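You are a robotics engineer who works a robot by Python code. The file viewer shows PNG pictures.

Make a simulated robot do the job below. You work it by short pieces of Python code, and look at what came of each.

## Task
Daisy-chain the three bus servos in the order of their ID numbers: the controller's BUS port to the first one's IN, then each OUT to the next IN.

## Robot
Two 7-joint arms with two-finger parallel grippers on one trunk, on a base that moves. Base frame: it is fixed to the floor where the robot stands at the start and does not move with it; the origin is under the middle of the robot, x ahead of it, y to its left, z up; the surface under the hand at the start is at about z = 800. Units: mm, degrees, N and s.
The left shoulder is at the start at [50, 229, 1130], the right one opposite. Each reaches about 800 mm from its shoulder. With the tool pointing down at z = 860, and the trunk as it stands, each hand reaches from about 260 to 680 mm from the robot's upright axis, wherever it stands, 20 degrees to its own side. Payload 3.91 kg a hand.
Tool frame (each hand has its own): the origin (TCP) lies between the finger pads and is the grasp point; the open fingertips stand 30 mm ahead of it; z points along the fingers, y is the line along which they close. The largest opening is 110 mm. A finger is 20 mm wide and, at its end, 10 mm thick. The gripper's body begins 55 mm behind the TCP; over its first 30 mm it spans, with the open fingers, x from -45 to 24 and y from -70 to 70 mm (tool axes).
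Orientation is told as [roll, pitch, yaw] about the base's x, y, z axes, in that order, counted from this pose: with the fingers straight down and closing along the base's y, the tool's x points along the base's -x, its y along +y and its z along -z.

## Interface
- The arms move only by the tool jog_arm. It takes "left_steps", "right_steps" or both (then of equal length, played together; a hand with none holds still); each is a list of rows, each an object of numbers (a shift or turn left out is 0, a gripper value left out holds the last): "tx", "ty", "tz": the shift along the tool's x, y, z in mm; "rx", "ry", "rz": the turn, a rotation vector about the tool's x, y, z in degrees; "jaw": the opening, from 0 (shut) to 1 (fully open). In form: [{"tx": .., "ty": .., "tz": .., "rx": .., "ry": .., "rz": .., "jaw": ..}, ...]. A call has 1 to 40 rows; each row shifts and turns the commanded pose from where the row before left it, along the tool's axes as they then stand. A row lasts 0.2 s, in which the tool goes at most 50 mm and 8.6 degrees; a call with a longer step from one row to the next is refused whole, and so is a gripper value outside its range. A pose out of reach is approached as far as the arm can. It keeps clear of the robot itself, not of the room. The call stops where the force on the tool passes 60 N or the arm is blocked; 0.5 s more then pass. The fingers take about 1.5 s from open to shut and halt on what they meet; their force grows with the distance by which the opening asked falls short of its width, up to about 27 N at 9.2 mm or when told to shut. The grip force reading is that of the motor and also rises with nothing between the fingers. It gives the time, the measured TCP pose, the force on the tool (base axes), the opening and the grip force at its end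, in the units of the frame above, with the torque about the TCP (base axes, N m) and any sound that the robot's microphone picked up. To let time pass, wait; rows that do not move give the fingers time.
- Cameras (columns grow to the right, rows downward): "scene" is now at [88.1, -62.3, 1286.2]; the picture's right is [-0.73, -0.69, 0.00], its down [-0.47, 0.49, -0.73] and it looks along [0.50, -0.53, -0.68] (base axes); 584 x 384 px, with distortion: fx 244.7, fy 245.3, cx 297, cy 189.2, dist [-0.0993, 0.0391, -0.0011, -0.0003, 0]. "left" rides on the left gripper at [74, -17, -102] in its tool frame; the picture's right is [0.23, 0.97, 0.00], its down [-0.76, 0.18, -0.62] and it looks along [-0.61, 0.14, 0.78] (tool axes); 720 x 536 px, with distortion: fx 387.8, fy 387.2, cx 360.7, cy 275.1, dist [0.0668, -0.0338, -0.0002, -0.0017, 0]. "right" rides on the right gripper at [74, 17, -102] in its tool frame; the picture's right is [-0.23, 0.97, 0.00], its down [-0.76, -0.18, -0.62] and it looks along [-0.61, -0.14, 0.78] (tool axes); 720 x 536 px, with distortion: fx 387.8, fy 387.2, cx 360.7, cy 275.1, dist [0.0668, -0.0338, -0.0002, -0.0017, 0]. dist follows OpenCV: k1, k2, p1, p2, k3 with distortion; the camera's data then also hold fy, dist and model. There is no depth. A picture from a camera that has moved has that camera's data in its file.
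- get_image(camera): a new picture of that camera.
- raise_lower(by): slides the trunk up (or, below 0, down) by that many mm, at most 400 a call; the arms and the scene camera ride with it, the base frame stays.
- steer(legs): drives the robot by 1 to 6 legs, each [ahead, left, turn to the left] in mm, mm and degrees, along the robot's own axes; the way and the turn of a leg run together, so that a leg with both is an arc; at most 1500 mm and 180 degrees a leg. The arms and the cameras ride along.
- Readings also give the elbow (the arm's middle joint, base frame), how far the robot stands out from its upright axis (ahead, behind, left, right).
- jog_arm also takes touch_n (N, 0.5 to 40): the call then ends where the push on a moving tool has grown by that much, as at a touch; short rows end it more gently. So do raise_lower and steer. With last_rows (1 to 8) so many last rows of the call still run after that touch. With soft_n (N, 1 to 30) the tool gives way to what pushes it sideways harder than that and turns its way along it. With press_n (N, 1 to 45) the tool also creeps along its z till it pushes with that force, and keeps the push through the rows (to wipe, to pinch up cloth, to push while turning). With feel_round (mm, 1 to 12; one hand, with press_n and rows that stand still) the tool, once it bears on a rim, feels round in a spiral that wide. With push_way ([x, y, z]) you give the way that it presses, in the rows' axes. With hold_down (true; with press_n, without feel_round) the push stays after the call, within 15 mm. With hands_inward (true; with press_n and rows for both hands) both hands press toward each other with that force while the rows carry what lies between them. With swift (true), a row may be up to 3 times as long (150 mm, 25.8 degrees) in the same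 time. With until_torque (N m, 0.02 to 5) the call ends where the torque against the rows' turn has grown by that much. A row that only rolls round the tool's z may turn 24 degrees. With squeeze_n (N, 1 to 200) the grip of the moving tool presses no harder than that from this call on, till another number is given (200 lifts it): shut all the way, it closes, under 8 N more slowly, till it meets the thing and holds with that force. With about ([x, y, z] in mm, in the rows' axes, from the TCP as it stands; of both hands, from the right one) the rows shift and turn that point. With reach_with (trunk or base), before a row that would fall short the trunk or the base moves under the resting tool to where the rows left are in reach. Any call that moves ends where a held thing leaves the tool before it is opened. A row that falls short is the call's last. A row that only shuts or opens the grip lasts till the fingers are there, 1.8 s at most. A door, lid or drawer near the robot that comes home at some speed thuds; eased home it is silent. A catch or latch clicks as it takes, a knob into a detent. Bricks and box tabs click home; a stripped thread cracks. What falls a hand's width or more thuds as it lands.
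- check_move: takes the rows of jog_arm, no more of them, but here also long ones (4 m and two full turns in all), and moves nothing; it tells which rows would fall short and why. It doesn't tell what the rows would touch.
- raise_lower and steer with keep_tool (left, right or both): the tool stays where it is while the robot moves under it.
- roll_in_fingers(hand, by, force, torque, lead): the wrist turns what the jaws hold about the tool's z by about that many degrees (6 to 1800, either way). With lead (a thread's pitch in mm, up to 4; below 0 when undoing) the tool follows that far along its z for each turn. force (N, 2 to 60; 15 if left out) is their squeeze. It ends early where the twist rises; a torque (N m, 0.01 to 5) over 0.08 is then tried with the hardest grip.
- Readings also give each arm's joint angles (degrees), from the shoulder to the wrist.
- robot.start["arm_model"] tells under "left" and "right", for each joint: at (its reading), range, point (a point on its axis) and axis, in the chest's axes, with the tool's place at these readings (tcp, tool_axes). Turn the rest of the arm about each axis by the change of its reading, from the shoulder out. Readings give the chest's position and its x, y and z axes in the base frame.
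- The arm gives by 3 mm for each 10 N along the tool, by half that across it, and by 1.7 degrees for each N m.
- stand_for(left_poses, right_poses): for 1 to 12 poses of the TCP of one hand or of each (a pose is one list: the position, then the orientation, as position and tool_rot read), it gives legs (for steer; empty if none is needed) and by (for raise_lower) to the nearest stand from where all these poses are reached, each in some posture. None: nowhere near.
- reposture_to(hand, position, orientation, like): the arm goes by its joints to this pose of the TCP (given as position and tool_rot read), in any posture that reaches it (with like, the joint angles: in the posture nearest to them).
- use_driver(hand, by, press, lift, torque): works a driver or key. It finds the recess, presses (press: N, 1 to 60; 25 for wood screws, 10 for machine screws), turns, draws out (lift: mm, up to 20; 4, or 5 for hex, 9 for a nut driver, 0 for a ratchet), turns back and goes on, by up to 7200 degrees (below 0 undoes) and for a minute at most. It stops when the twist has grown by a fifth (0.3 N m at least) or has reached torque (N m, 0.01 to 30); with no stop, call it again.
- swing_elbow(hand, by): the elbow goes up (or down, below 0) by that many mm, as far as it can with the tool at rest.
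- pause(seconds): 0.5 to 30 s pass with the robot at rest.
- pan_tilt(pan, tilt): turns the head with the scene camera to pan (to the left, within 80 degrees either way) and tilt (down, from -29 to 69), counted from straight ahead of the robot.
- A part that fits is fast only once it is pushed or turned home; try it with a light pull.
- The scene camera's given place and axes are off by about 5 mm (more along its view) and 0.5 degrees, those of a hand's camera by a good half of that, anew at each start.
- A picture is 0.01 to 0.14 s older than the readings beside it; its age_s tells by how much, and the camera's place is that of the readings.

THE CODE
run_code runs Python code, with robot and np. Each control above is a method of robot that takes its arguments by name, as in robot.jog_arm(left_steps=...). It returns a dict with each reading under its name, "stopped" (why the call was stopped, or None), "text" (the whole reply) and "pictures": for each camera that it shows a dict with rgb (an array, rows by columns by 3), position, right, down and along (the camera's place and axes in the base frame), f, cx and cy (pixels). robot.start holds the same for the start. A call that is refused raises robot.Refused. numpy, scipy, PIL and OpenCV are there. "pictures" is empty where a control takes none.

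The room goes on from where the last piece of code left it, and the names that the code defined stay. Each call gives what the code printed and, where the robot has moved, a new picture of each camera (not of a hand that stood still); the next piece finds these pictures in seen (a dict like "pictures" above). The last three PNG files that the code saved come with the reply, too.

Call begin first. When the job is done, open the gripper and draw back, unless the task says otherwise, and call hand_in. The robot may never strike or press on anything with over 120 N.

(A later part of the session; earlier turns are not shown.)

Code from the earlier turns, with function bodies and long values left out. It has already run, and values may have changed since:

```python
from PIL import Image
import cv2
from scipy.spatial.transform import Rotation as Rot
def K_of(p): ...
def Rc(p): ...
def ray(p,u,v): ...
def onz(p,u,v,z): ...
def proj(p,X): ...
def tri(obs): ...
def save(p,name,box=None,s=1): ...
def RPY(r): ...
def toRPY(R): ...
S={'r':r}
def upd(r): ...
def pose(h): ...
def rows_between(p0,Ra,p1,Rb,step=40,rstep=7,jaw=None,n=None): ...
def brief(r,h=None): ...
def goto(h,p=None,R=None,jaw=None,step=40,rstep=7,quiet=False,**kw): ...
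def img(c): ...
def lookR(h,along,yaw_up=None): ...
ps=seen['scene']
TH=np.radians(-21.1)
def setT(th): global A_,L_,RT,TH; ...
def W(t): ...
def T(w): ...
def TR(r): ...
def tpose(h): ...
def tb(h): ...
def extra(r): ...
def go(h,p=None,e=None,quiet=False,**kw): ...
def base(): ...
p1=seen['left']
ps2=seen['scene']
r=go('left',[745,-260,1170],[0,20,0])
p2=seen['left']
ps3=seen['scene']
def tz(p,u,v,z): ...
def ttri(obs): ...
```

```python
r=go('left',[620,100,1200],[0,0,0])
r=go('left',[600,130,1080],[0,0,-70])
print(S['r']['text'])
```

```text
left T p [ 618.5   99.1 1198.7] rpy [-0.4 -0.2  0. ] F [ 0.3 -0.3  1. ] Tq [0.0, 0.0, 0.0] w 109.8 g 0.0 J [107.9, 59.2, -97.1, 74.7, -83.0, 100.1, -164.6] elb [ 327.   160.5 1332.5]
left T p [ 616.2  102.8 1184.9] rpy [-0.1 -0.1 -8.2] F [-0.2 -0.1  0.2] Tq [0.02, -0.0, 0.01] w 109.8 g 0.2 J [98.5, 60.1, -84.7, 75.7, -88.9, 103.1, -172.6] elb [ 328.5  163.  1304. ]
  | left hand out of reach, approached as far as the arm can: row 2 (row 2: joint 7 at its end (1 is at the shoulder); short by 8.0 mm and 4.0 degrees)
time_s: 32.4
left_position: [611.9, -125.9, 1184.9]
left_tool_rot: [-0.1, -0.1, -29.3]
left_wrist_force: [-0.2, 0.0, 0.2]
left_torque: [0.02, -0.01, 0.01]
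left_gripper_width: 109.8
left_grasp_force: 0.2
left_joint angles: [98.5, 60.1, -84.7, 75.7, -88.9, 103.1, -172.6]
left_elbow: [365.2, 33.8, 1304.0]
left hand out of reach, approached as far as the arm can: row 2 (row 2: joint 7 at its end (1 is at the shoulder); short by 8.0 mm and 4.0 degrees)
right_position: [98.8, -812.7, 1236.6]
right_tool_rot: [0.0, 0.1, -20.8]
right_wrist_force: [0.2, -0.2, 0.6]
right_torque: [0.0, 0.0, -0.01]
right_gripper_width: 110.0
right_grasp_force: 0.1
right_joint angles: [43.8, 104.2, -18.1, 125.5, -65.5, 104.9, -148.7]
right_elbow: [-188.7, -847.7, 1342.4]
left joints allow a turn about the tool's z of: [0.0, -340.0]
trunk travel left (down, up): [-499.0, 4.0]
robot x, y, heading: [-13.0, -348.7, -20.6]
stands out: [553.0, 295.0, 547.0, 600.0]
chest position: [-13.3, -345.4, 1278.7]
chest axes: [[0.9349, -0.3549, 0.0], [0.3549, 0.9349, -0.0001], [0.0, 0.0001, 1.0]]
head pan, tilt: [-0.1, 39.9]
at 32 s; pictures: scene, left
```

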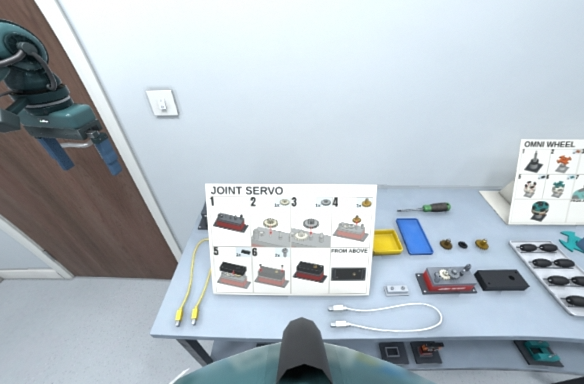

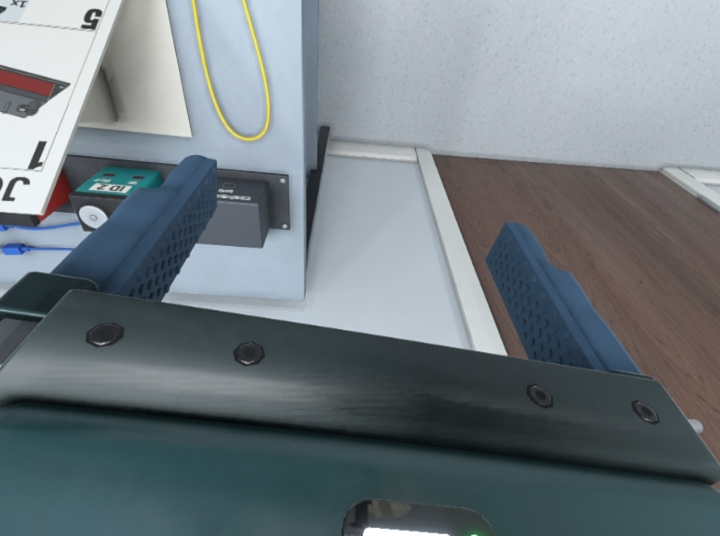

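```python
p3=seen['left']; save(p3,'a.png',(0,0,330,300),3)
r=go('left',[230,130,1220],[0,0,20]); base()
r=go('right',[230,-790,1236],[0,0,-20]); base()
r=upd(robot.pan_tilt(pan=0,tilt=69))
```

```text
left T p [ 228.6  127.5 1220.6] rpy [-0.1 -0.4 20.1] F [-0.2 -0.2  0.1] Tq [-0.02, 0.02, -0.01] w 109.8 g 0.0 J [86.8, 136.5, -56.7, 135.2, -65.4, 109.1, -156.5] elb [ -51.6  128.  1301.1]
base T [ 113.4 -330. ] hd 0.5 chest z 1278.8 stands [317.0, 295.0, 524.0, 600.0]
right T p [ 230.2 -791.8 1235.2] rpy [  0.3  -0.1 -19.6] F [-0.1 -0.   0.3] Tq [0.0, 0.0, -0.02] w 110.0 g 0.0 J [76.8, 141.3, -51.8, 131.9, -61.5, 104.1, -162.3] elb [ -57.7 -763.7 1342.1]
base T [ 113.3 -330. ] hd 0.5 chest z 1277.3 stands [295.0, 295.0, 525.0, 533.0]
at 38 s; pictures: scene, right, left, a.png
```

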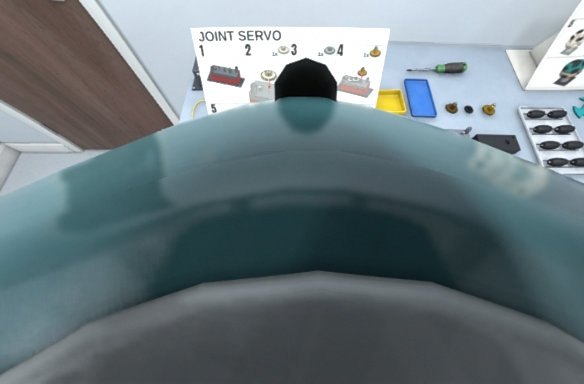

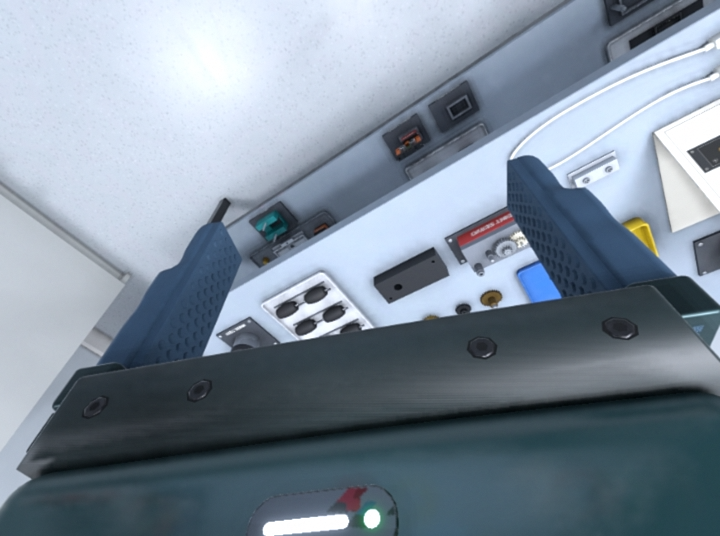

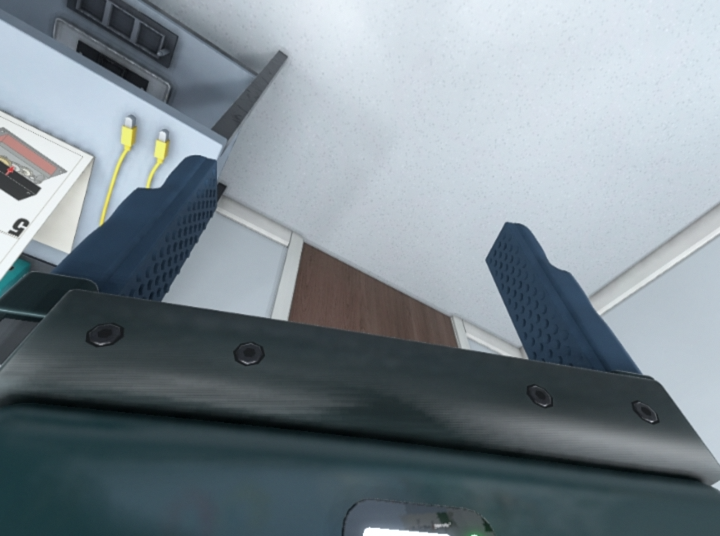

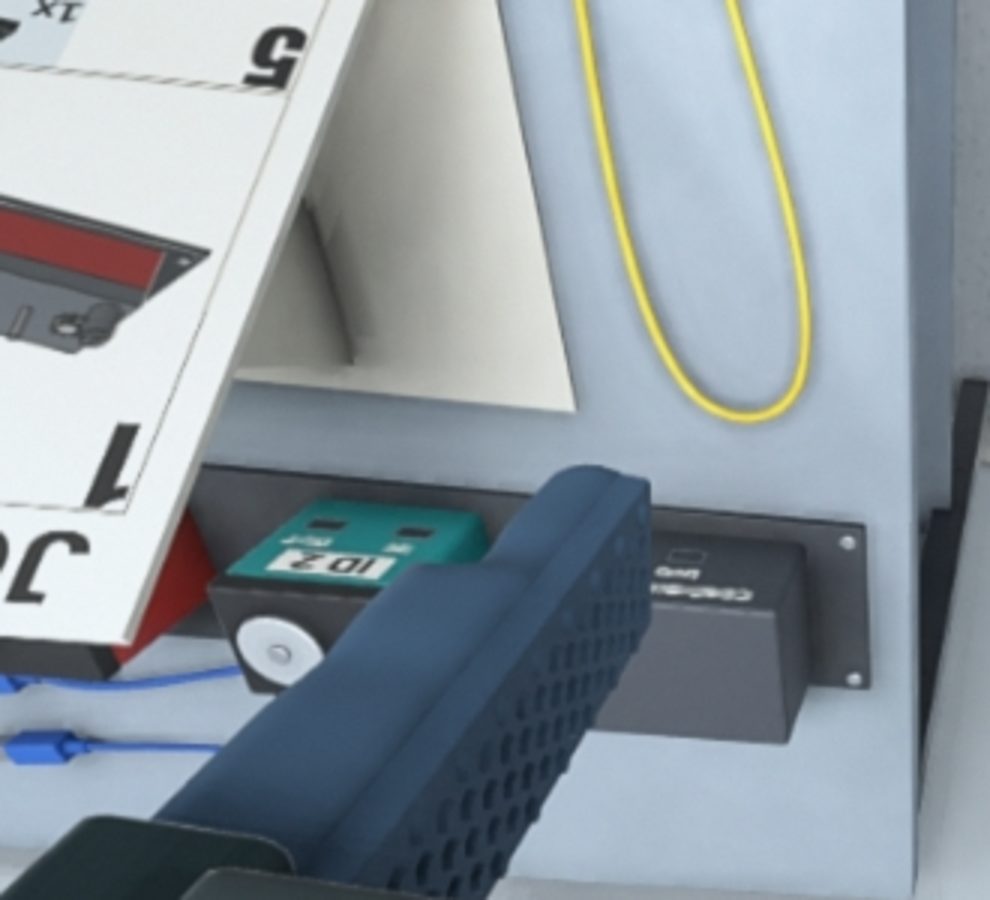

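```python
from scipy.optimize import least_squares
AM=robot.start['arm_model']
def fk_chest(h,q):
    m=AM[h];R=np.eye(3);t=np.zeros(3);pts=[]
    for i in range(7):
        ax=np.array(m['axis'][i]);ax=ax/np.linalg.norm(ax);pt=np.array(m['point'][i])
        pts.append(R@pt+t)
        Ri=Rot.from_rotvec(ax*np.radians(q[i]-m['at'][i])).as_matrix()
        t=t+R@(pt-Ri@pt);R=R@Ri
    return R@np.array(m['tcp'])+t,R@np.array(m['tool_axes']).T,np.array(pts)
def chestT(stand=None):
    if stand is None:
        return T(S['r']['chest position']),RT.T@np.array(S['r']['chest axes']).T
    a,l,hd,z=stand; return np.array([a,l,z],float),Rot.from_euler('z',hd,degrees=True).as_matrix()
def fkT(h,q,stand=None):
    c,C=chestT(stand);p,R,pts=fk_chest(h,q);return c+C@p,C@R,c+pts@C.T
for h in ['left','right']:
    p,R,pts=fkT(h,S['r'][h+'_joint angles']);print(p,toRPY(R),tpose(h))
def ik(h,p,e,stand=None,q0=None,w=0.02):
    R=RPY(e) if np.ndim(e)==1 else e
    q0=np.array(S['r'][h+'_joint angles'] if q0 is None else q0,float);rg=np.array(AM[h]['range'])
    lo,hi=rg[:,0]+3,rg[:,1]-3
    def f(q):
        P,RR,_=fkT(h,q,stand);return np.r_[P-p,np.degrees(Rot.from_matrix(R.T@RR).as_rotvec())*3,w*(q-q0)]
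    s=least_squares(f,np.clip(q0,lo+.1,hi-.1),bounds=(lo,hi));return s.x,float(np.linalg.norm(s.fun[:6]))
r=upd(robot.steer(legs=[[-150,0,0],[0,0,-150]])); extra(r); base()
r=upd(robot.pan_tilt(pan=0,tilt=25)); save(img('scene'),'a.png',None,2)
```

```text
[ 229.3  129.2 1219.4] [ 0.2 -0.1 20.1] (array([ 230. ,  128.5, 1218.7]), array([ 0.1, -0.1, 20.1]))
[ 229.6 -789.9 1235.1] [  0.3  -0.  -20.1] (array([ 230.3, -791.7, 1235.2]), array([  0.3,  -0.2, -20.1]))
base T [ -37.  -326.4] hd -149.7 chest z 1277.5 stands [295.0, 295.0, 525.0, 533.0]
at 47 s; pictures: scene, right, left, a.png
```

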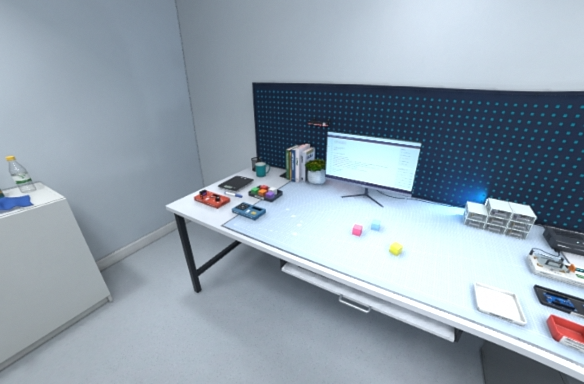

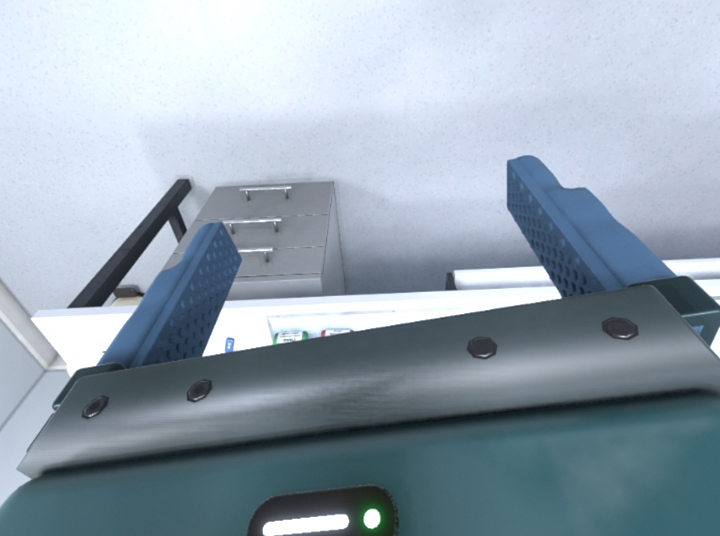

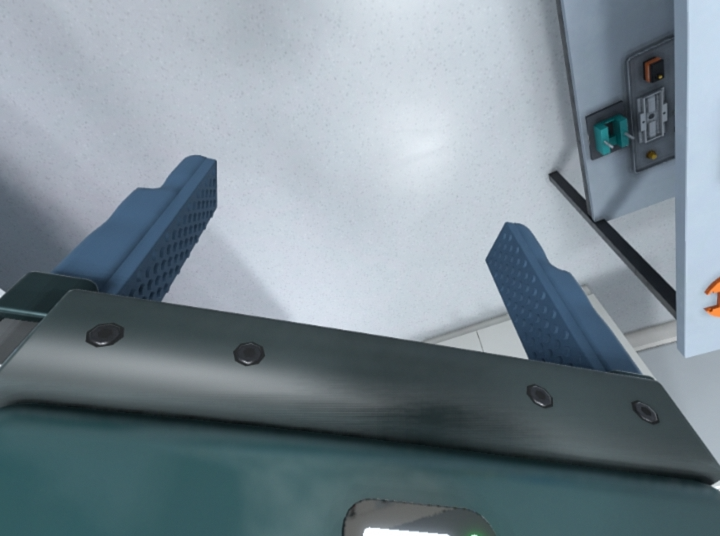

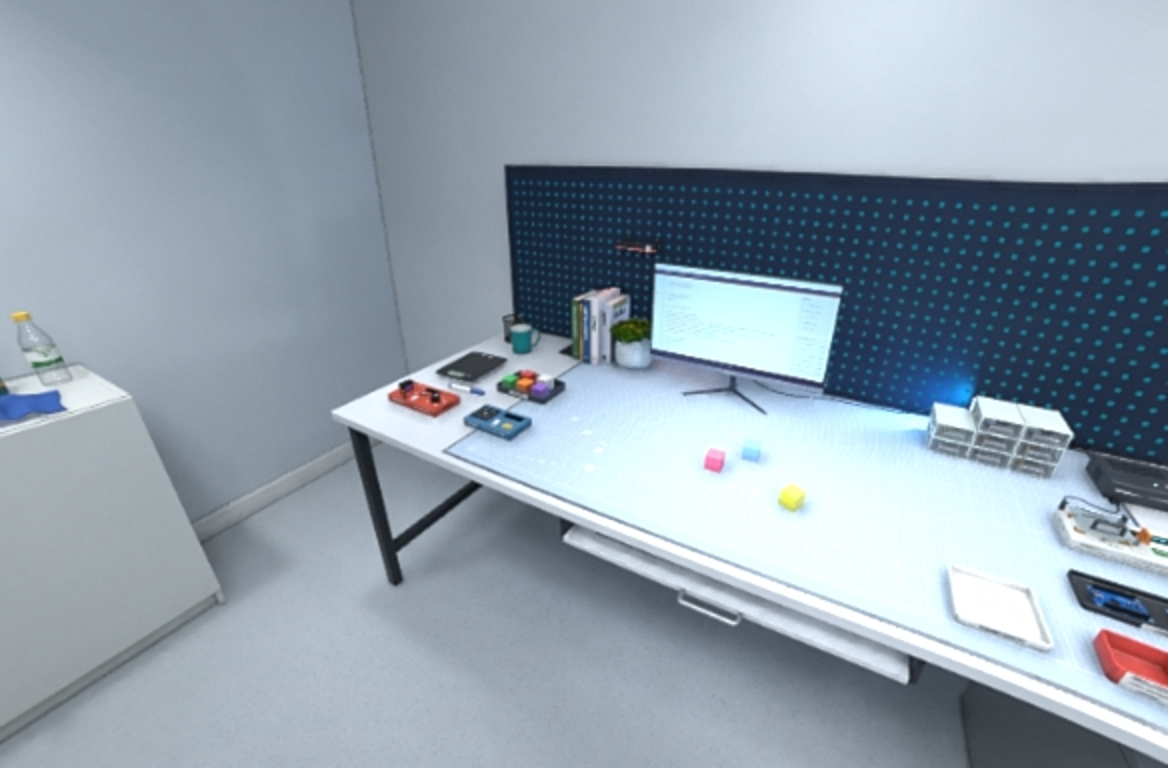

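```python
pd1=seen['scene']; prd=seen['right']
print('leg',tz(pd1,197,291.5,0))
for z in (750,800):
    for n,uv in dict(c=(166.5,206.5),e1=(400,299),e2=(584,371),tray1=(474,283),tray2=(475,308),yc=(396,252),pink=(357,235),blue=(262,219)).items(): print(z,n,tz(pd1,*uv,z))
print(tz(prd,32,315,750),tz(prd,540,288,750),tz(prd,32,315,800),tz(prd,540,288,800))
r=upd(robot.steer(legs=[[0,0,-30]])); extra(r); base()
r=upd(robot.pan_tilt(pan=0,tilt=30)); pd2=img('scene');save(pd2,'a.png',None,2)
```

```text
leg [ -888.1 -1698.      0. ]
750 c [ -845.8 -1717.9   750. ]
750 e1 [-848.1 -373.4  750. ]
750 e2 [-851.3   93.4  750. ]
750 tray1 [-1063.9  -128.1   750. ]
750 tray2 [-932.  -133.3  750. ]
750 yc [-1109.9  -435.7   750. ]
750 pink [-1149.9  -631.5   750. ]
750 blue [-1034.1 -1128.    750. ]
800 c [ -796.7 -1624.7   800. ]
800 e1 [-798.9 -374.6  800. ]
800 e2 [-801.8   59.3  800. ]
800 tray1 [-999.5 -146.6  800. ]
800 tray2 [-876.9 -151.4  800. ]
800 yc [-1042.3  -432.6   800. ]
800 pink [-1079.5  -614.6   800. ]
800 blue [ -971.7 -1076.2   800. ]
[-827.   705.4  750. ] [-818.1 -318.6  750. ] [-781.9  646.4  800. ] [-773.7 -290.7  800. ]
base T [ -39.6 -328.5] hd 180.3 chest z 1277.5 stands [295.0, 295.0, 525.0, 533.0]
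at 50 s; pictures: scene, right, left, a.png
```

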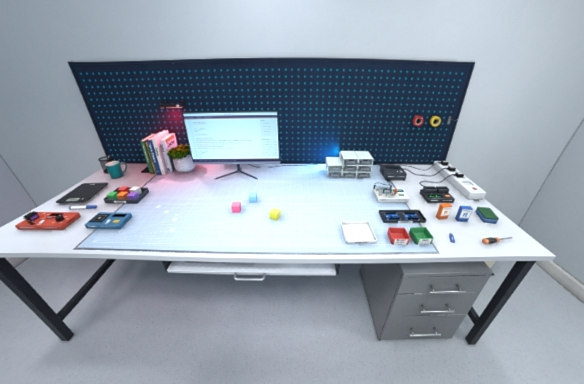

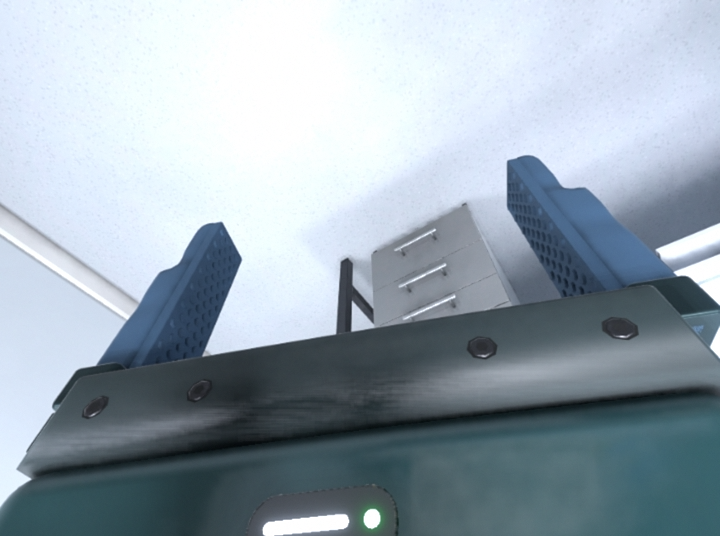

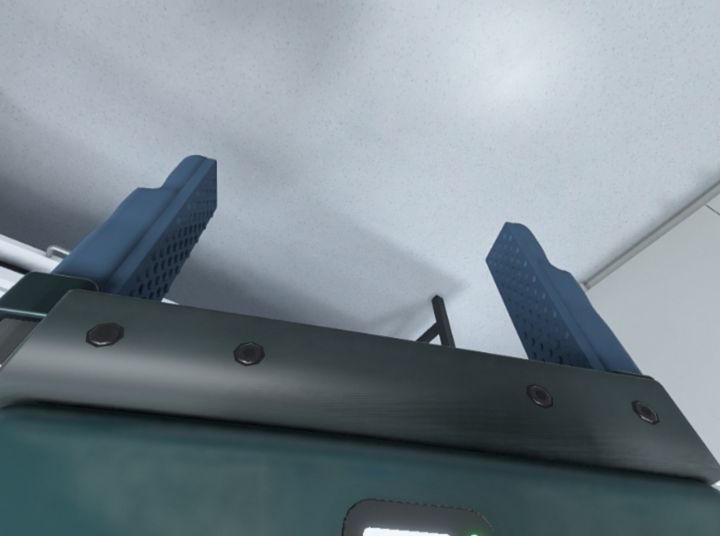

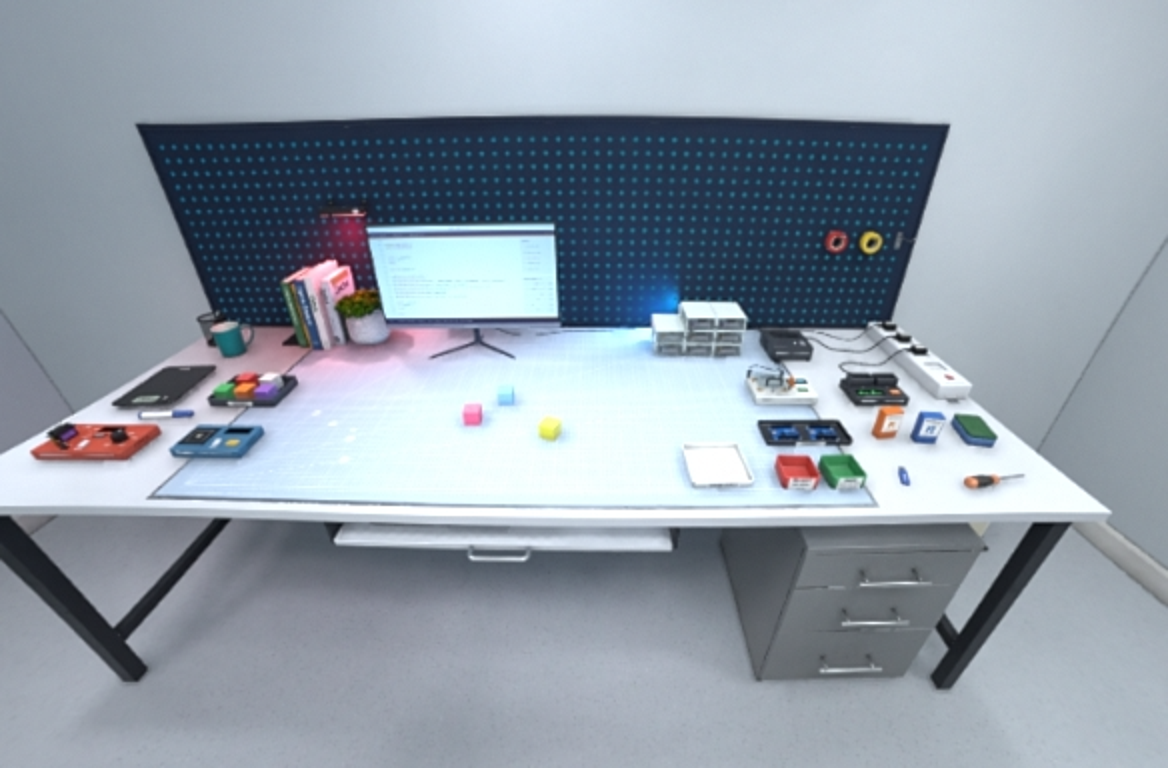

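```python
print('TR',ttri([(ps3,376.5,185),(ps2,372.5,175),(ps,477.5,161.5)]))
print('TL',ttri([(ps3,205,184),(ps2,209.5,174.5),(ps,334,160),(p2,618,117),(p1,577,101),(p3,45,214)]))
r=upd(robot.steer(legs=[[0,0,179.7]])); extra(r); base()
r=go('left',[380,-100,1220],[0,0,90])
r=go('left',[380,-250,1200],[0,0,180])
```

```text
TR (array([ 688.6, -519.1, 1068.7]), [0.39, 0.81, 1.2])
TL (array([ 687.8,  -98.3, 1066.6]), [4.29, 3.96, 1.6, 2.31, 2.31, 6.92])
base T [ -39.4 -327.6] hd -1.2 chest z 1277.5 stands [295.0, 295.0, 525.0, 533.0]
left T p [ 379.1 -103.2 1219.5] rpy [ 0.1  0.2 89.9] F [0.4 0.7 0. ] Tq [-0.01, -0.01, 0.04] w 109.8 g 0.1 J [-30.8, 139.7, 37.9, 108.6, -51.1, 74.3, -46.6] elb [ 157.5   86.8 1479.8]
left T p [ 379.5 -229.7 1204.3] rpy [ -0.1   0.  169.7] F [-0.5  0.2 -0.2] Tq [-0.04, -0.01, -0.01] w 109.8 g 0.1 J [-66.8, 146.8, 82.9, 104.6, -69.8, 90.9, 61.2] elb [ 268.8   47.  1383.4]
  | left hand out of reach, approached as far as the arm can: row 12 (row 12: joint 1, 2 at its end (1 is at the shoulder); short by 7.0 mm and 3.0 degrees)
at 64 s; pictures: scene, right, left
```

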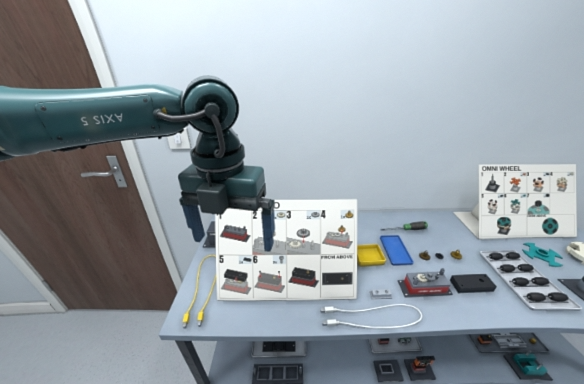

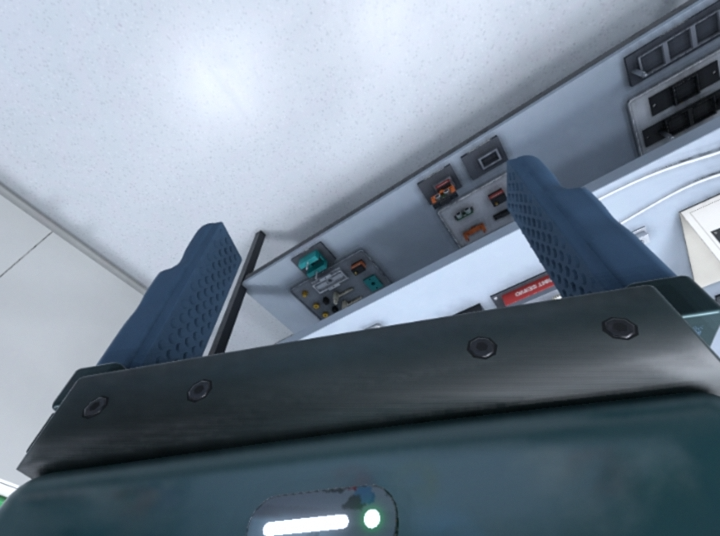

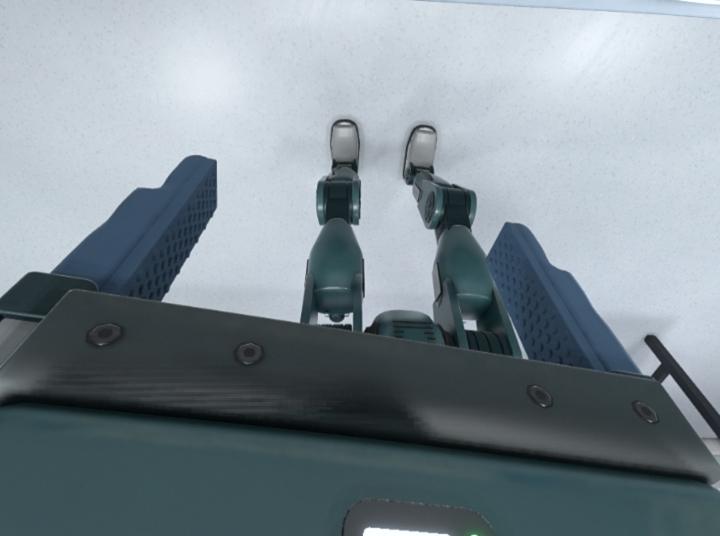

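```python
def Ry(d): return Rot.from_euler('y',d,degrees=True).as_matrix()
def Rz(d): return Rot.from_euler('z',d,degrees=True).as_matrix()
def Rx(d): return Rot.from_euler('x',d,degrees=True).as_matrix()
Rcard=Ry(27.6)@RPY([0,0,90])
top=np.array([689,-309,1067.]); dn=Rcard[:,2]
qn=[90,40,-80,70,-70,90,-40]
for st in [(115,-480,-30,1277),(115,-430,-45,1277),(115,-400,-60,1277)]:
    for P_ in [top-dn*70,top+dn*25,top+dn*25+[0,0,100]]:
        q,e=ik('left',P_,Rcard,st,qn); print(st,P_,q,round(e,1),fkT('left',q,st)[2][3])
```

```text
(115, -480, -30, 1277) [ 721.4 -309.  1129. ] [  99.4   61.1 -101.4   64.6  -68.8  112.   -54.1] 0.0 [ 547.  -162.4 1300.2]
(115, -480, -30, 1277) [ 677.4 -309.  1044.8] [ 81.4  68.1 -89.9  78.8 -73.5 102.7 -48.5] 0.0 [ 527.7 -130.2 1257. ]
(115, -480, -30, 1277) [ 677.4 -309.  1144.8] [ 103.3   68.4 -101.6   79.7  -66.3  112.   -45.2] 0.0 [ 525.6 -128.  1303.3]
(115, -430, -45, 1277) [ 721.4 -309.  1129. ] [ 106.7   82.6 -105.4   78.5  -69.1  112.   -45.4] 0.0 [ 568.9 -128.8 1288.8]
(115, -430, -45, 1277) [ 677.4 -309.  1044.8] [ 79.4  88.1 -90.5  90.6 -70.3  97.8 -43.1] 0.0 [ 551.8 -105.6 1271.2]
(115, -430, -45, 1277) [ 677.4 -309.  1144.8] [ -4.6 102.3  -1.2  91.4 -57.8 103.  -42.6] 0.1 [ 544.3 -107.  1340.8]
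(115, -400, -60, 1277) [ 721.4 -309.  1129. ] [ 83.2 104.9 -81.6  86.4 -68.9 112.  -44.2] 0.0 [ 572.2 -124.6 1287.1]
(115, -400, -60, 1277) [ 677.4 -309.  1044.8] [ 78.8 109.3 -94.4  97.5 -68.1  93.8 -44.2] 0.0 [ 556.2 -107.9 1291.6]
(115, -400, -60, 1277) [ 677.4 -309.  1144.8] [ 83.7 111.  -79.6  98.3 -65.4 112.  -37.3] 0.0 [ 549.3 -101.2 1290.7]
at 64 s; pictures: none, as the robot has not moved
```

```python
def repo(h,p,e,like=None):
    R=RT@(RPY(e) if np.ndim(e)==1 else e)
    kw={} if like is None else dict(like=[float(x) for x in like])
    r=upd(robot.reposture_to(hand=h,position=[float(x) for x in W(p)],orientation=[float(x) for x in toRPY(R)],**kw)); tb(h); extra(r); return r
def baseT():
    x,y,hd=S['r']['robot x, y, heading']; t=T([x,y,0]); return t[0],t[1],(hd-np.degrees(TH)+180)%360-180
def drive(a,l,hd,**kw):
    a0,l0,h0=baseT(); legs=[]
    dh=(hd-h0+180)%360-180
    order=kw.pop('order','turn_first')
    if order=='turn_first':
        if abs(dh)>0.3: legs.append([0,0,float(dh)]); h=hd
        else: h=h0
        d=Rz(-h)@np.array([a-a0,l-l0,0])
        if np.linalg.norm(d)>1: legs.append([float(d[0]),float(d[1]),0])
    else:
        d=Rz(-h0)@np.array([a-a0,l-l0,0])
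        if np.linalg.norm(d)>1: legs.append([float(d[0]),float(d[1]),0])
        if abs(dh)>0.3: legs.append([0,0,float(dh)])
    if legs:
        r=upd(robot.steer(legs=legs,**kw)); extra(r)
    base()
q,e=ik('left',[250,130,1200],[0,0,150],None,[85,105,-85,95,-68,100,-40]);print(q,e)
repo('left',[250,130,1200],[0,0,150],q)
drive(115,-400,-60)
tb('left');tb('right')
r=upd(robot.pan_tilt(pan=55,tilt=30))
```

```text
[ 93.  100.8 -70.2 118.1 -79.3 110.2  -9.8] 0.007625500417123625
left T p [ 250.3  130.9 1200.3] rpy [ -0.1   0.1 150.1] F [-0.2  0.2  0. ] Tq [0.01, -0.01, 0.0] w 109.8 g 0.1 J [87.3, 101.3, -65.0, 118.2, -78.7, 109.2, -10.0] elb [ -22.   210.5 1288.1]
base T [ 112.2 -402.3] hd -60.0 chest z 1276.2 stands [378.0, 295.0, 595.0, 533.0]
left T p [ 656.3 -414.8 1199.3] rpy [ 0.  0. 91.] F [0.7 0.4 0.7] Tq [-0.02, 0.02, -0.02] w 109.8 g 0.0 J [87.2, 101.1, -64.9, 118.0, -78.5, 109.4, -9.9] elb [ 586.2 -139.1 1283.5]
right T p [-230.2 -731.1 1235.9] rpy [  0.2  -0.1 -80.6] F [-0.3  0.7  0.1] Tq [0.01, -0.03, -0.02] w 110.0 g 0.0 J [76.7, 141.2, -51.5, 131.8, -61.3, 104.2, -161.8] elb [-348.5 -469.7 1340.2]
at 75 s; pictures: scene, right, left
```

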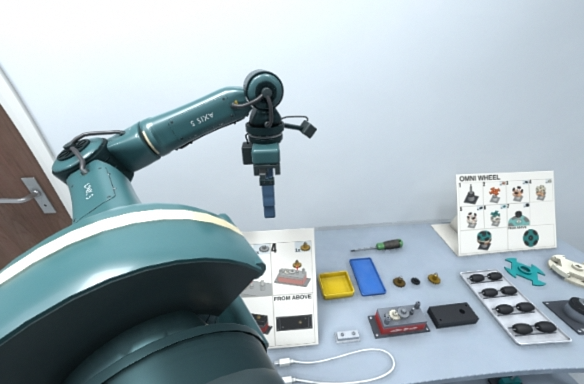

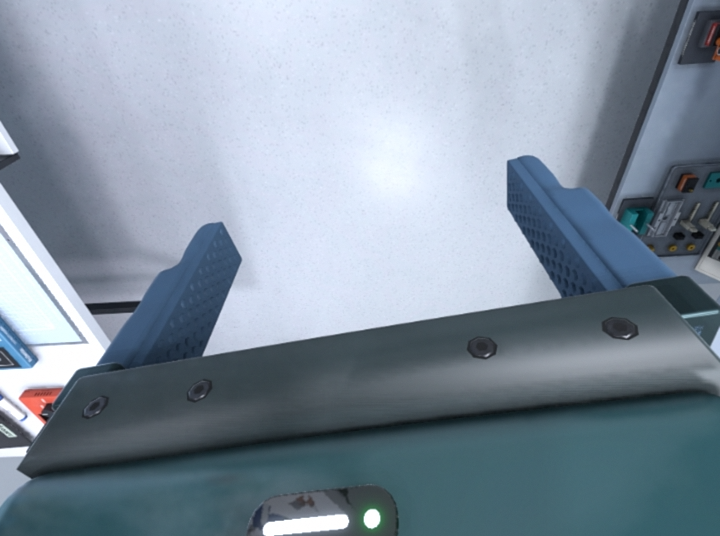

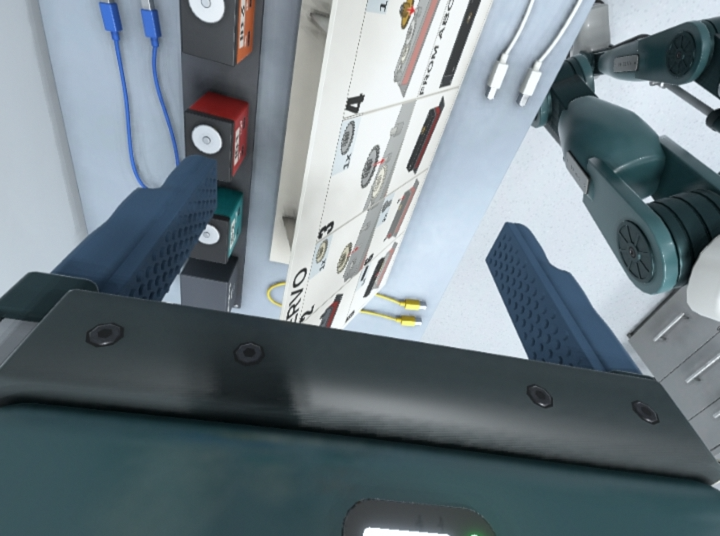

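```python
p4=seen['left']
r=go('left',top-dn*65,Rcard,jaw=0.5)
p5=img('left')
def mark(p,pts,name,box=None,s=1,col=(255,0,255)):
    im=Image.fromarray(p['rgb'])
    if box is None: box=(0,0,im.width,im.height)
    im=im.crop(box); im=np.array(im.resize((int(im.width*s),int(im.height*s)),Image.BICUBIC))
    for X in pts:
        u,v=proj(p,W(X)); x=(u+.5-box[0])*s-.5;y=(v+.5-box[1])*s-.5
        if abs(x)<5000 and abs(y)<5000: cv2.drawMarker(im,(int(round(x)),int(round(y))),col,cv2.MARKER_CROSS,9,1)
    Image.fromarray(im).save(name)
mark(p5,[top+[0,d,0] for d in range(-100,211,30)],'a.png',None,1.5)
```

```text
left T p [ 717.6 -308.3 1125.6] rpy [27.8  0.1 90. ] F [ 0.4 -0.3  0.7] Tq [-0.01, -0.03, 0.01] w 55.3 g 0.1 J [78.5, 106.1, -79.4, 87.1, -67.5, 110.1, -45.2] elb [ 568.8 -124.5 1292.1]
at 77 s; pictures: scene, left, a.png
```

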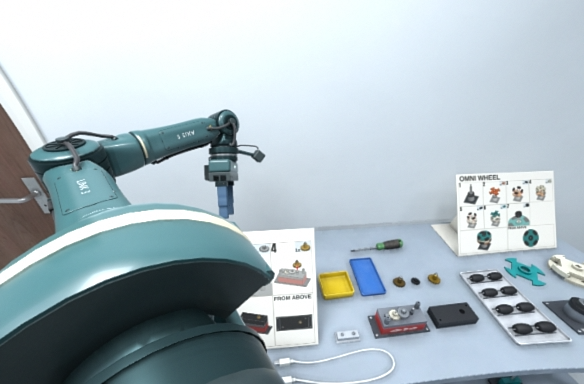

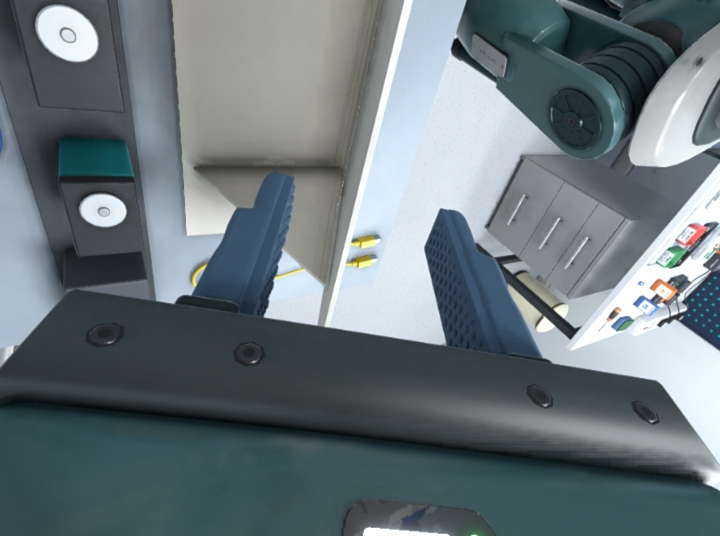

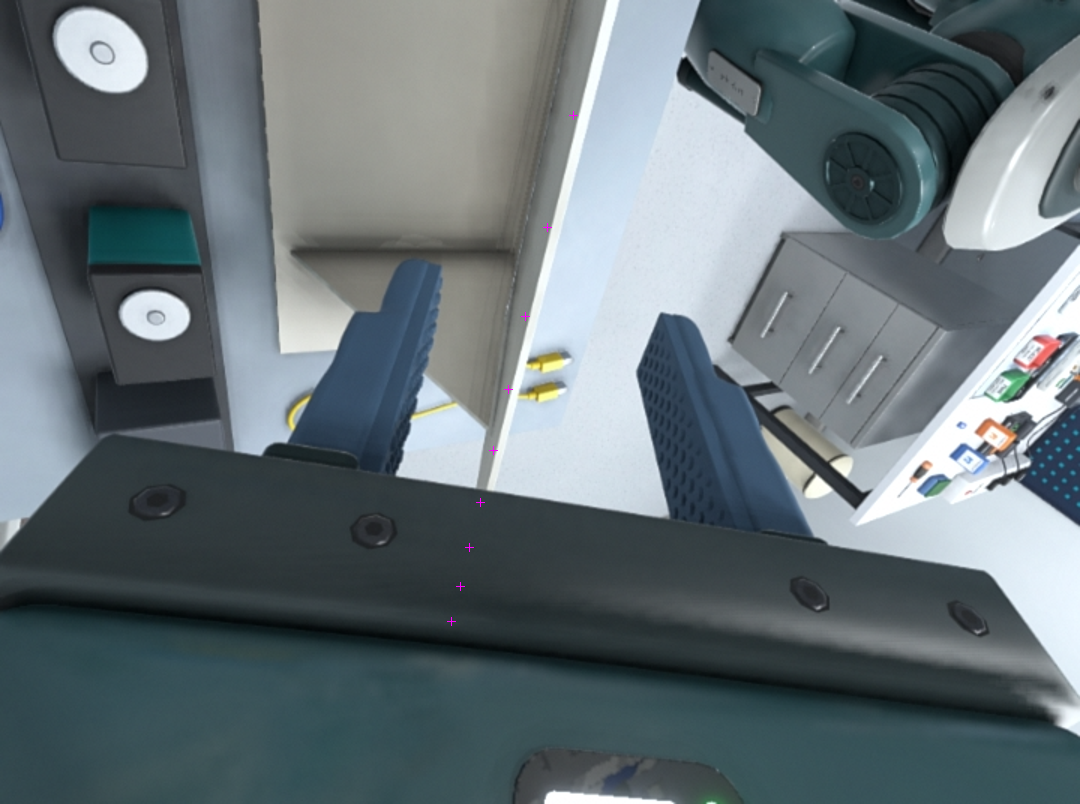

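```python
save(p4,'a.png',(250,0,450,330),3); save(p5,'b.png',(280,0,480,330),3)
def plane(p,uv1,uv2):
    o,d1=ray(p,*uv1);_,d2=ray(p,*uv2);n=np.cross(d1,d2);n/=np.linalg.norm(n);return T(n),n@o
n1,c1=plane(p4,(337,0),(283,322));n2,c2=plane(p5,(408,0),(327,326))
for l in (-450,-309,-200):
    print(l,np.linalg.solve(np.array([n1,n2,[0,1,0]]),[c1,c2,l]))
print(tz(p5,346,168,803),tz(p5,383,0,803),tz(p5,186,235,803),tz(p5,172,0,803),tz(p4,270,261,803))
```

```text
-450 [ 682.6 -450.  1062. ]
-309 [ 682.1 -309.  1061.7]
-200 [ 681.7 -200.  1061.5]
[ 536.6 -180.3  803. ] [ 535.1 -355.6  803. ] [726.5 -95.9 803. ] [ 725.1 -321.4  803. ] [725.9 -93.8 803. ]
at 77 s; pictures: a.png, b.png
```

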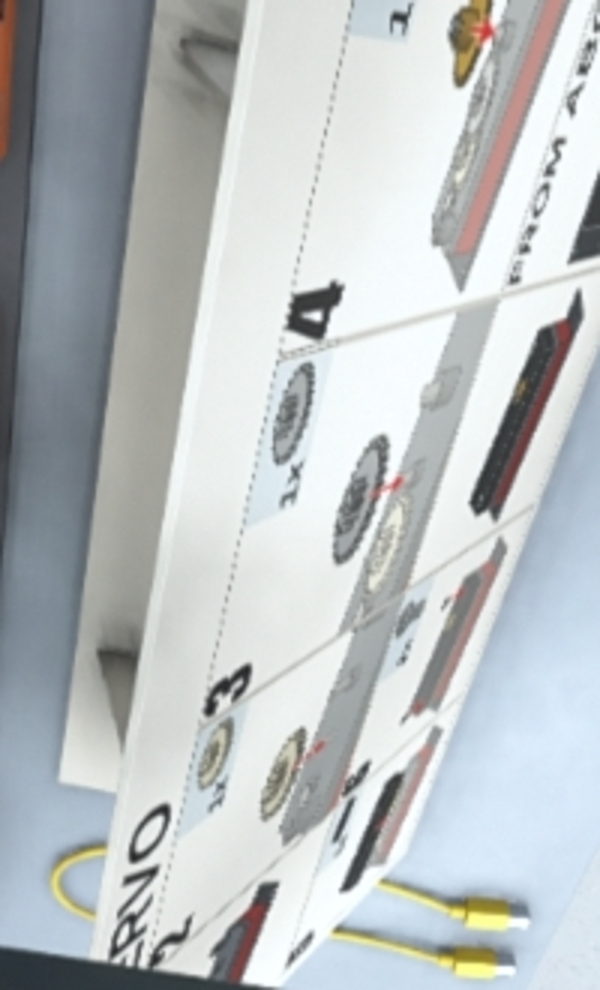

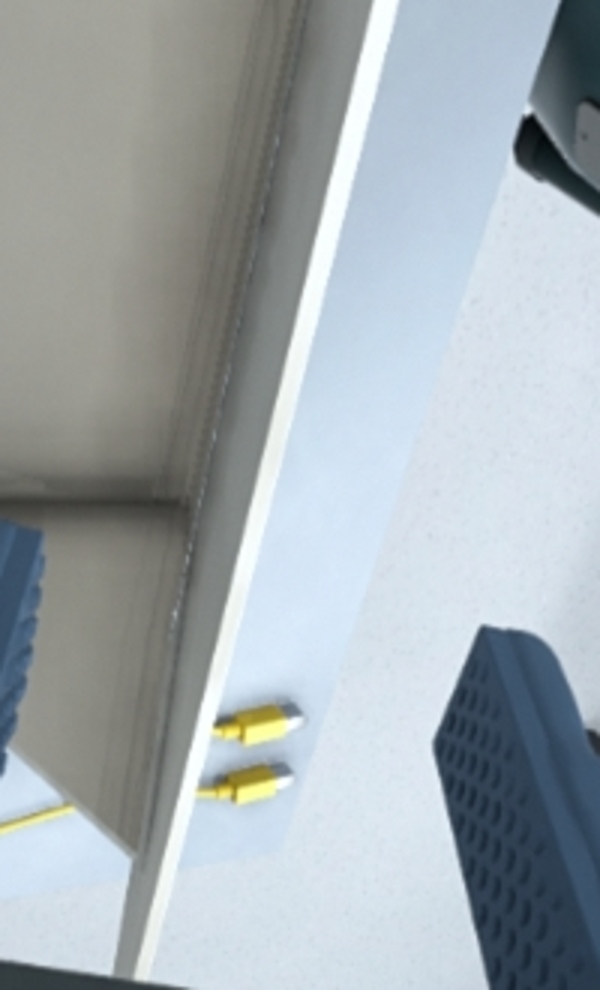

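```python
Rcard=Ry(29.8)@RPY([0,0,90]); dn=Rcard[:,2]; top=np.array([683,-306,1062.])
r=go('left',top-dn*45,Rcard,jaw=0.3)
r=go('left',top+dn*15,Rcard,touch_n=4,step=10)
def jaw(h,v,n=1,**kw):
    r=upd(robot.jog_arm(**{h+'_steps':[dict(jaw=float(v))]*n},**kw)); tb(h); extra(r); return r
r=jaw('left',0.12)
```

```text
left T p [ 706.3 -306.3 1100.4] rpy [29.9  0.1 90. ] F [-0.6  0.2  0. ] Tq [-0.01, 0.03, 0.04] w 32.9 g 0.1 J [76.7, 106.9, -83.3, 88.7, -65.8, 106.1, -46.1] elb [ 567.3 -121.4 1294.2]
left T p [ 676.  -305.1 1049.2] rpy [29.9  0.  90. ] F [ 0.1 -0.4 -0.7] Tq [-0.01, -0.03, 0.03] w 32.9 g 0.0 J [73.7, 109.5, -91.0, 96.1, -65.2, 94.6, -46.1] elb [ 555.6 -109.9 1302.3]
left T p [ 675.8 -305.2 1049.4] rpy [29.2  0.1 90. ] F [-0.9 -0.5  0.3] Tq [-0.0, 0.03, -0.01] w 12.9 g 0.0 J [73.7, 109.7, -90.8, 96.6, -65.5, 94.2, -45.9] elb [ 555.6 -110.1 1299.3]
at 81 s; pictures: scene, left
```

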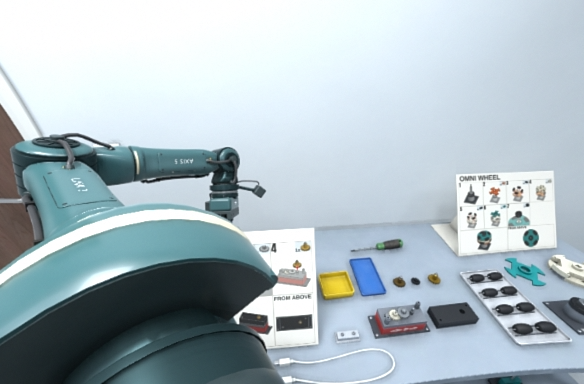

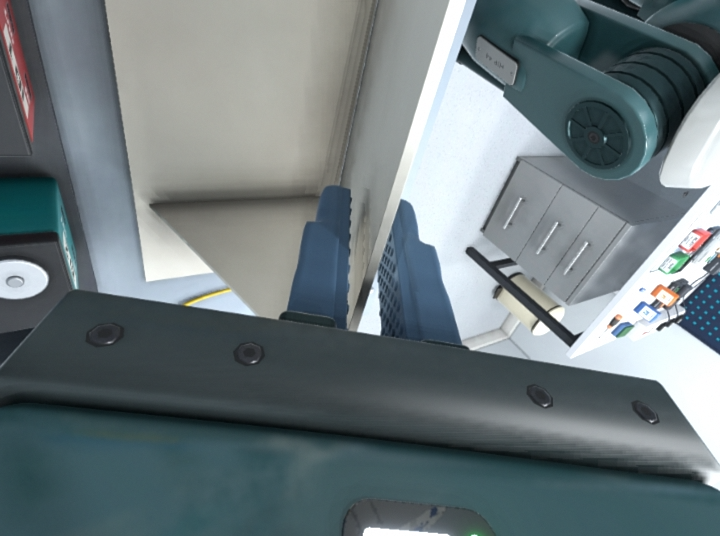

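```python
r=jaw('left',0.0)
r=upd(robot.pause(seconds=0.6)); tb('left')
card_grasp=tpose('left'); card_stand=baseT(); pcard0=img('left')
r=go('left',card_grasp[0]+[0,0,15],None,step=2,touch_n=10)
r=upd(robot.pause(seconds=0.6)); tb('left')
```

```text
left T p [ 675.7 -305.1 1049.4] rpy [29.8  0.  89.9] F [-0.9  0.1  0. ] Tq [-0.02, 0.27, -0.01] w 2.6 g 26.9 J [73.7, 109.5, -90.9, 96.1, -65.1, 94.6, -46.2] elb [ 557.6 -109.5 1301.1]
left T p [ 675.6 -305.1 1049.5] rpy [29.9 -0.  89.9] F [-0.5 -0.1  0.7] Tq [-0.01, 0.31, -0.01] w 2.6 g 26.9 J [73.7, 109.5, -90.9, 96.2, -65.1, 94.5, -46.2] elb [ 557.6 -109.5 1301.1]
left T p [ 677.4 -304.8 1063.3] rpy [29.4 -0.2 89.9] F [-0.5  0.2 -1.9] Tq [-0.02, -0.17, 0.0] w 2.6 g 27.4 J [73.8, 110.2, -88.4, 96.8, -65.1, 96.8, -45.1] elb [ 553.3 -109.7 1300. ]
left T p [ 677.3 -304.6 1063.1] rpy [29.5 -0.2 90. ] F [-0.6  0.6 -2.3] Tq [-0.01, -0.17, 0.01] w 2.6 g 27.3 J [73.8, 110.3, -88.4, 96.8, -65.1, 96.8, -45.1] elb [ 553.3 -109.7 1300. ]
at 85 s; pictures: scene, left
```

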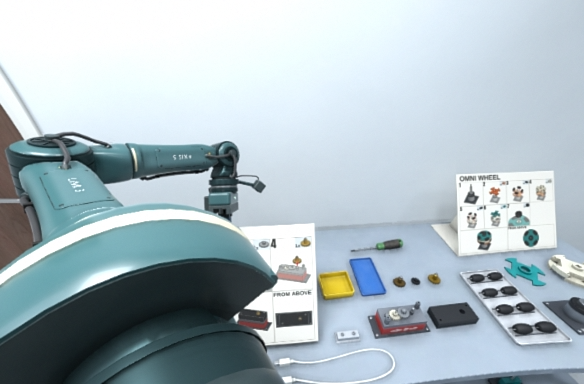

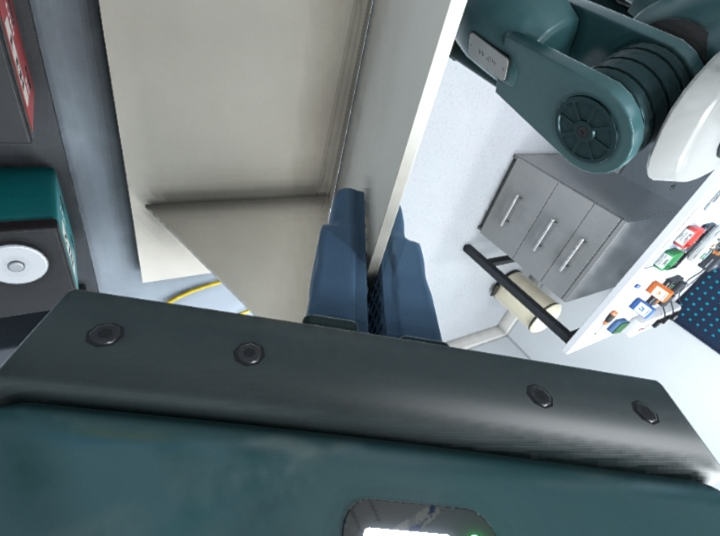

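```python
r=go('left',card_grasp[0]+[0,0,65],None,step=10)
drive(-250,-402,-60)
tb('left')
r=upd(robot.steer(legs=[[0,0,90],[0,0,90]])); extra(r); base(); tb('left')
r=upd(robot.pan_tilt(pan=30,tilt=35))
```

```text
left T p [ 674.6 -306.4 1115.2] rpy [29.5 -0.2 90. ] F [ 0.4 -0.1 -2.1] Tq [0.04, -0.15, 0.02] w 2.6 g 27.1 J [74.4, 112.0, -79.9, 98.0, -63.3, 105.2, -41.5] elb [ 546.5 -101.5 1303.7]
base T [-243.3 -401.9] hd -60.4 chest z 1276.4 stands [320.0, 295.0, 663.0, 534.0]
left T p [ 315.2 -306.  1114.8] rpy [29.4 -0.2 89.9] F [ 0.3 -0.2 -2.6] Tq [0.01, -0.15, -0.02] w 2.6 g 26.9 J [74.4, 112.0, -79.9, 98.0, -63.3, 105.1, -41.6] elb [ 187.1 -101.1 1303.2]
base T [-246.1 -399.5] hd 119.9 chest z 1276.4 stands [319.0, 295.0, 663.0, 533.0]
left T p [-805.2 -495.  1115.3] rpy [ 29.4  -0.2 -90. ] F [ 1.  -0.3 -2.7] Tq [0.01, 0.15, 0.03] w 2.6 g 27.1 J [74.4, 112.0, -79.9, 98.0, -63.3, 105.1, -41.6] elb [-677.2 -695.9 1306.5]
at 99 s; pictures: scene, right, left
```

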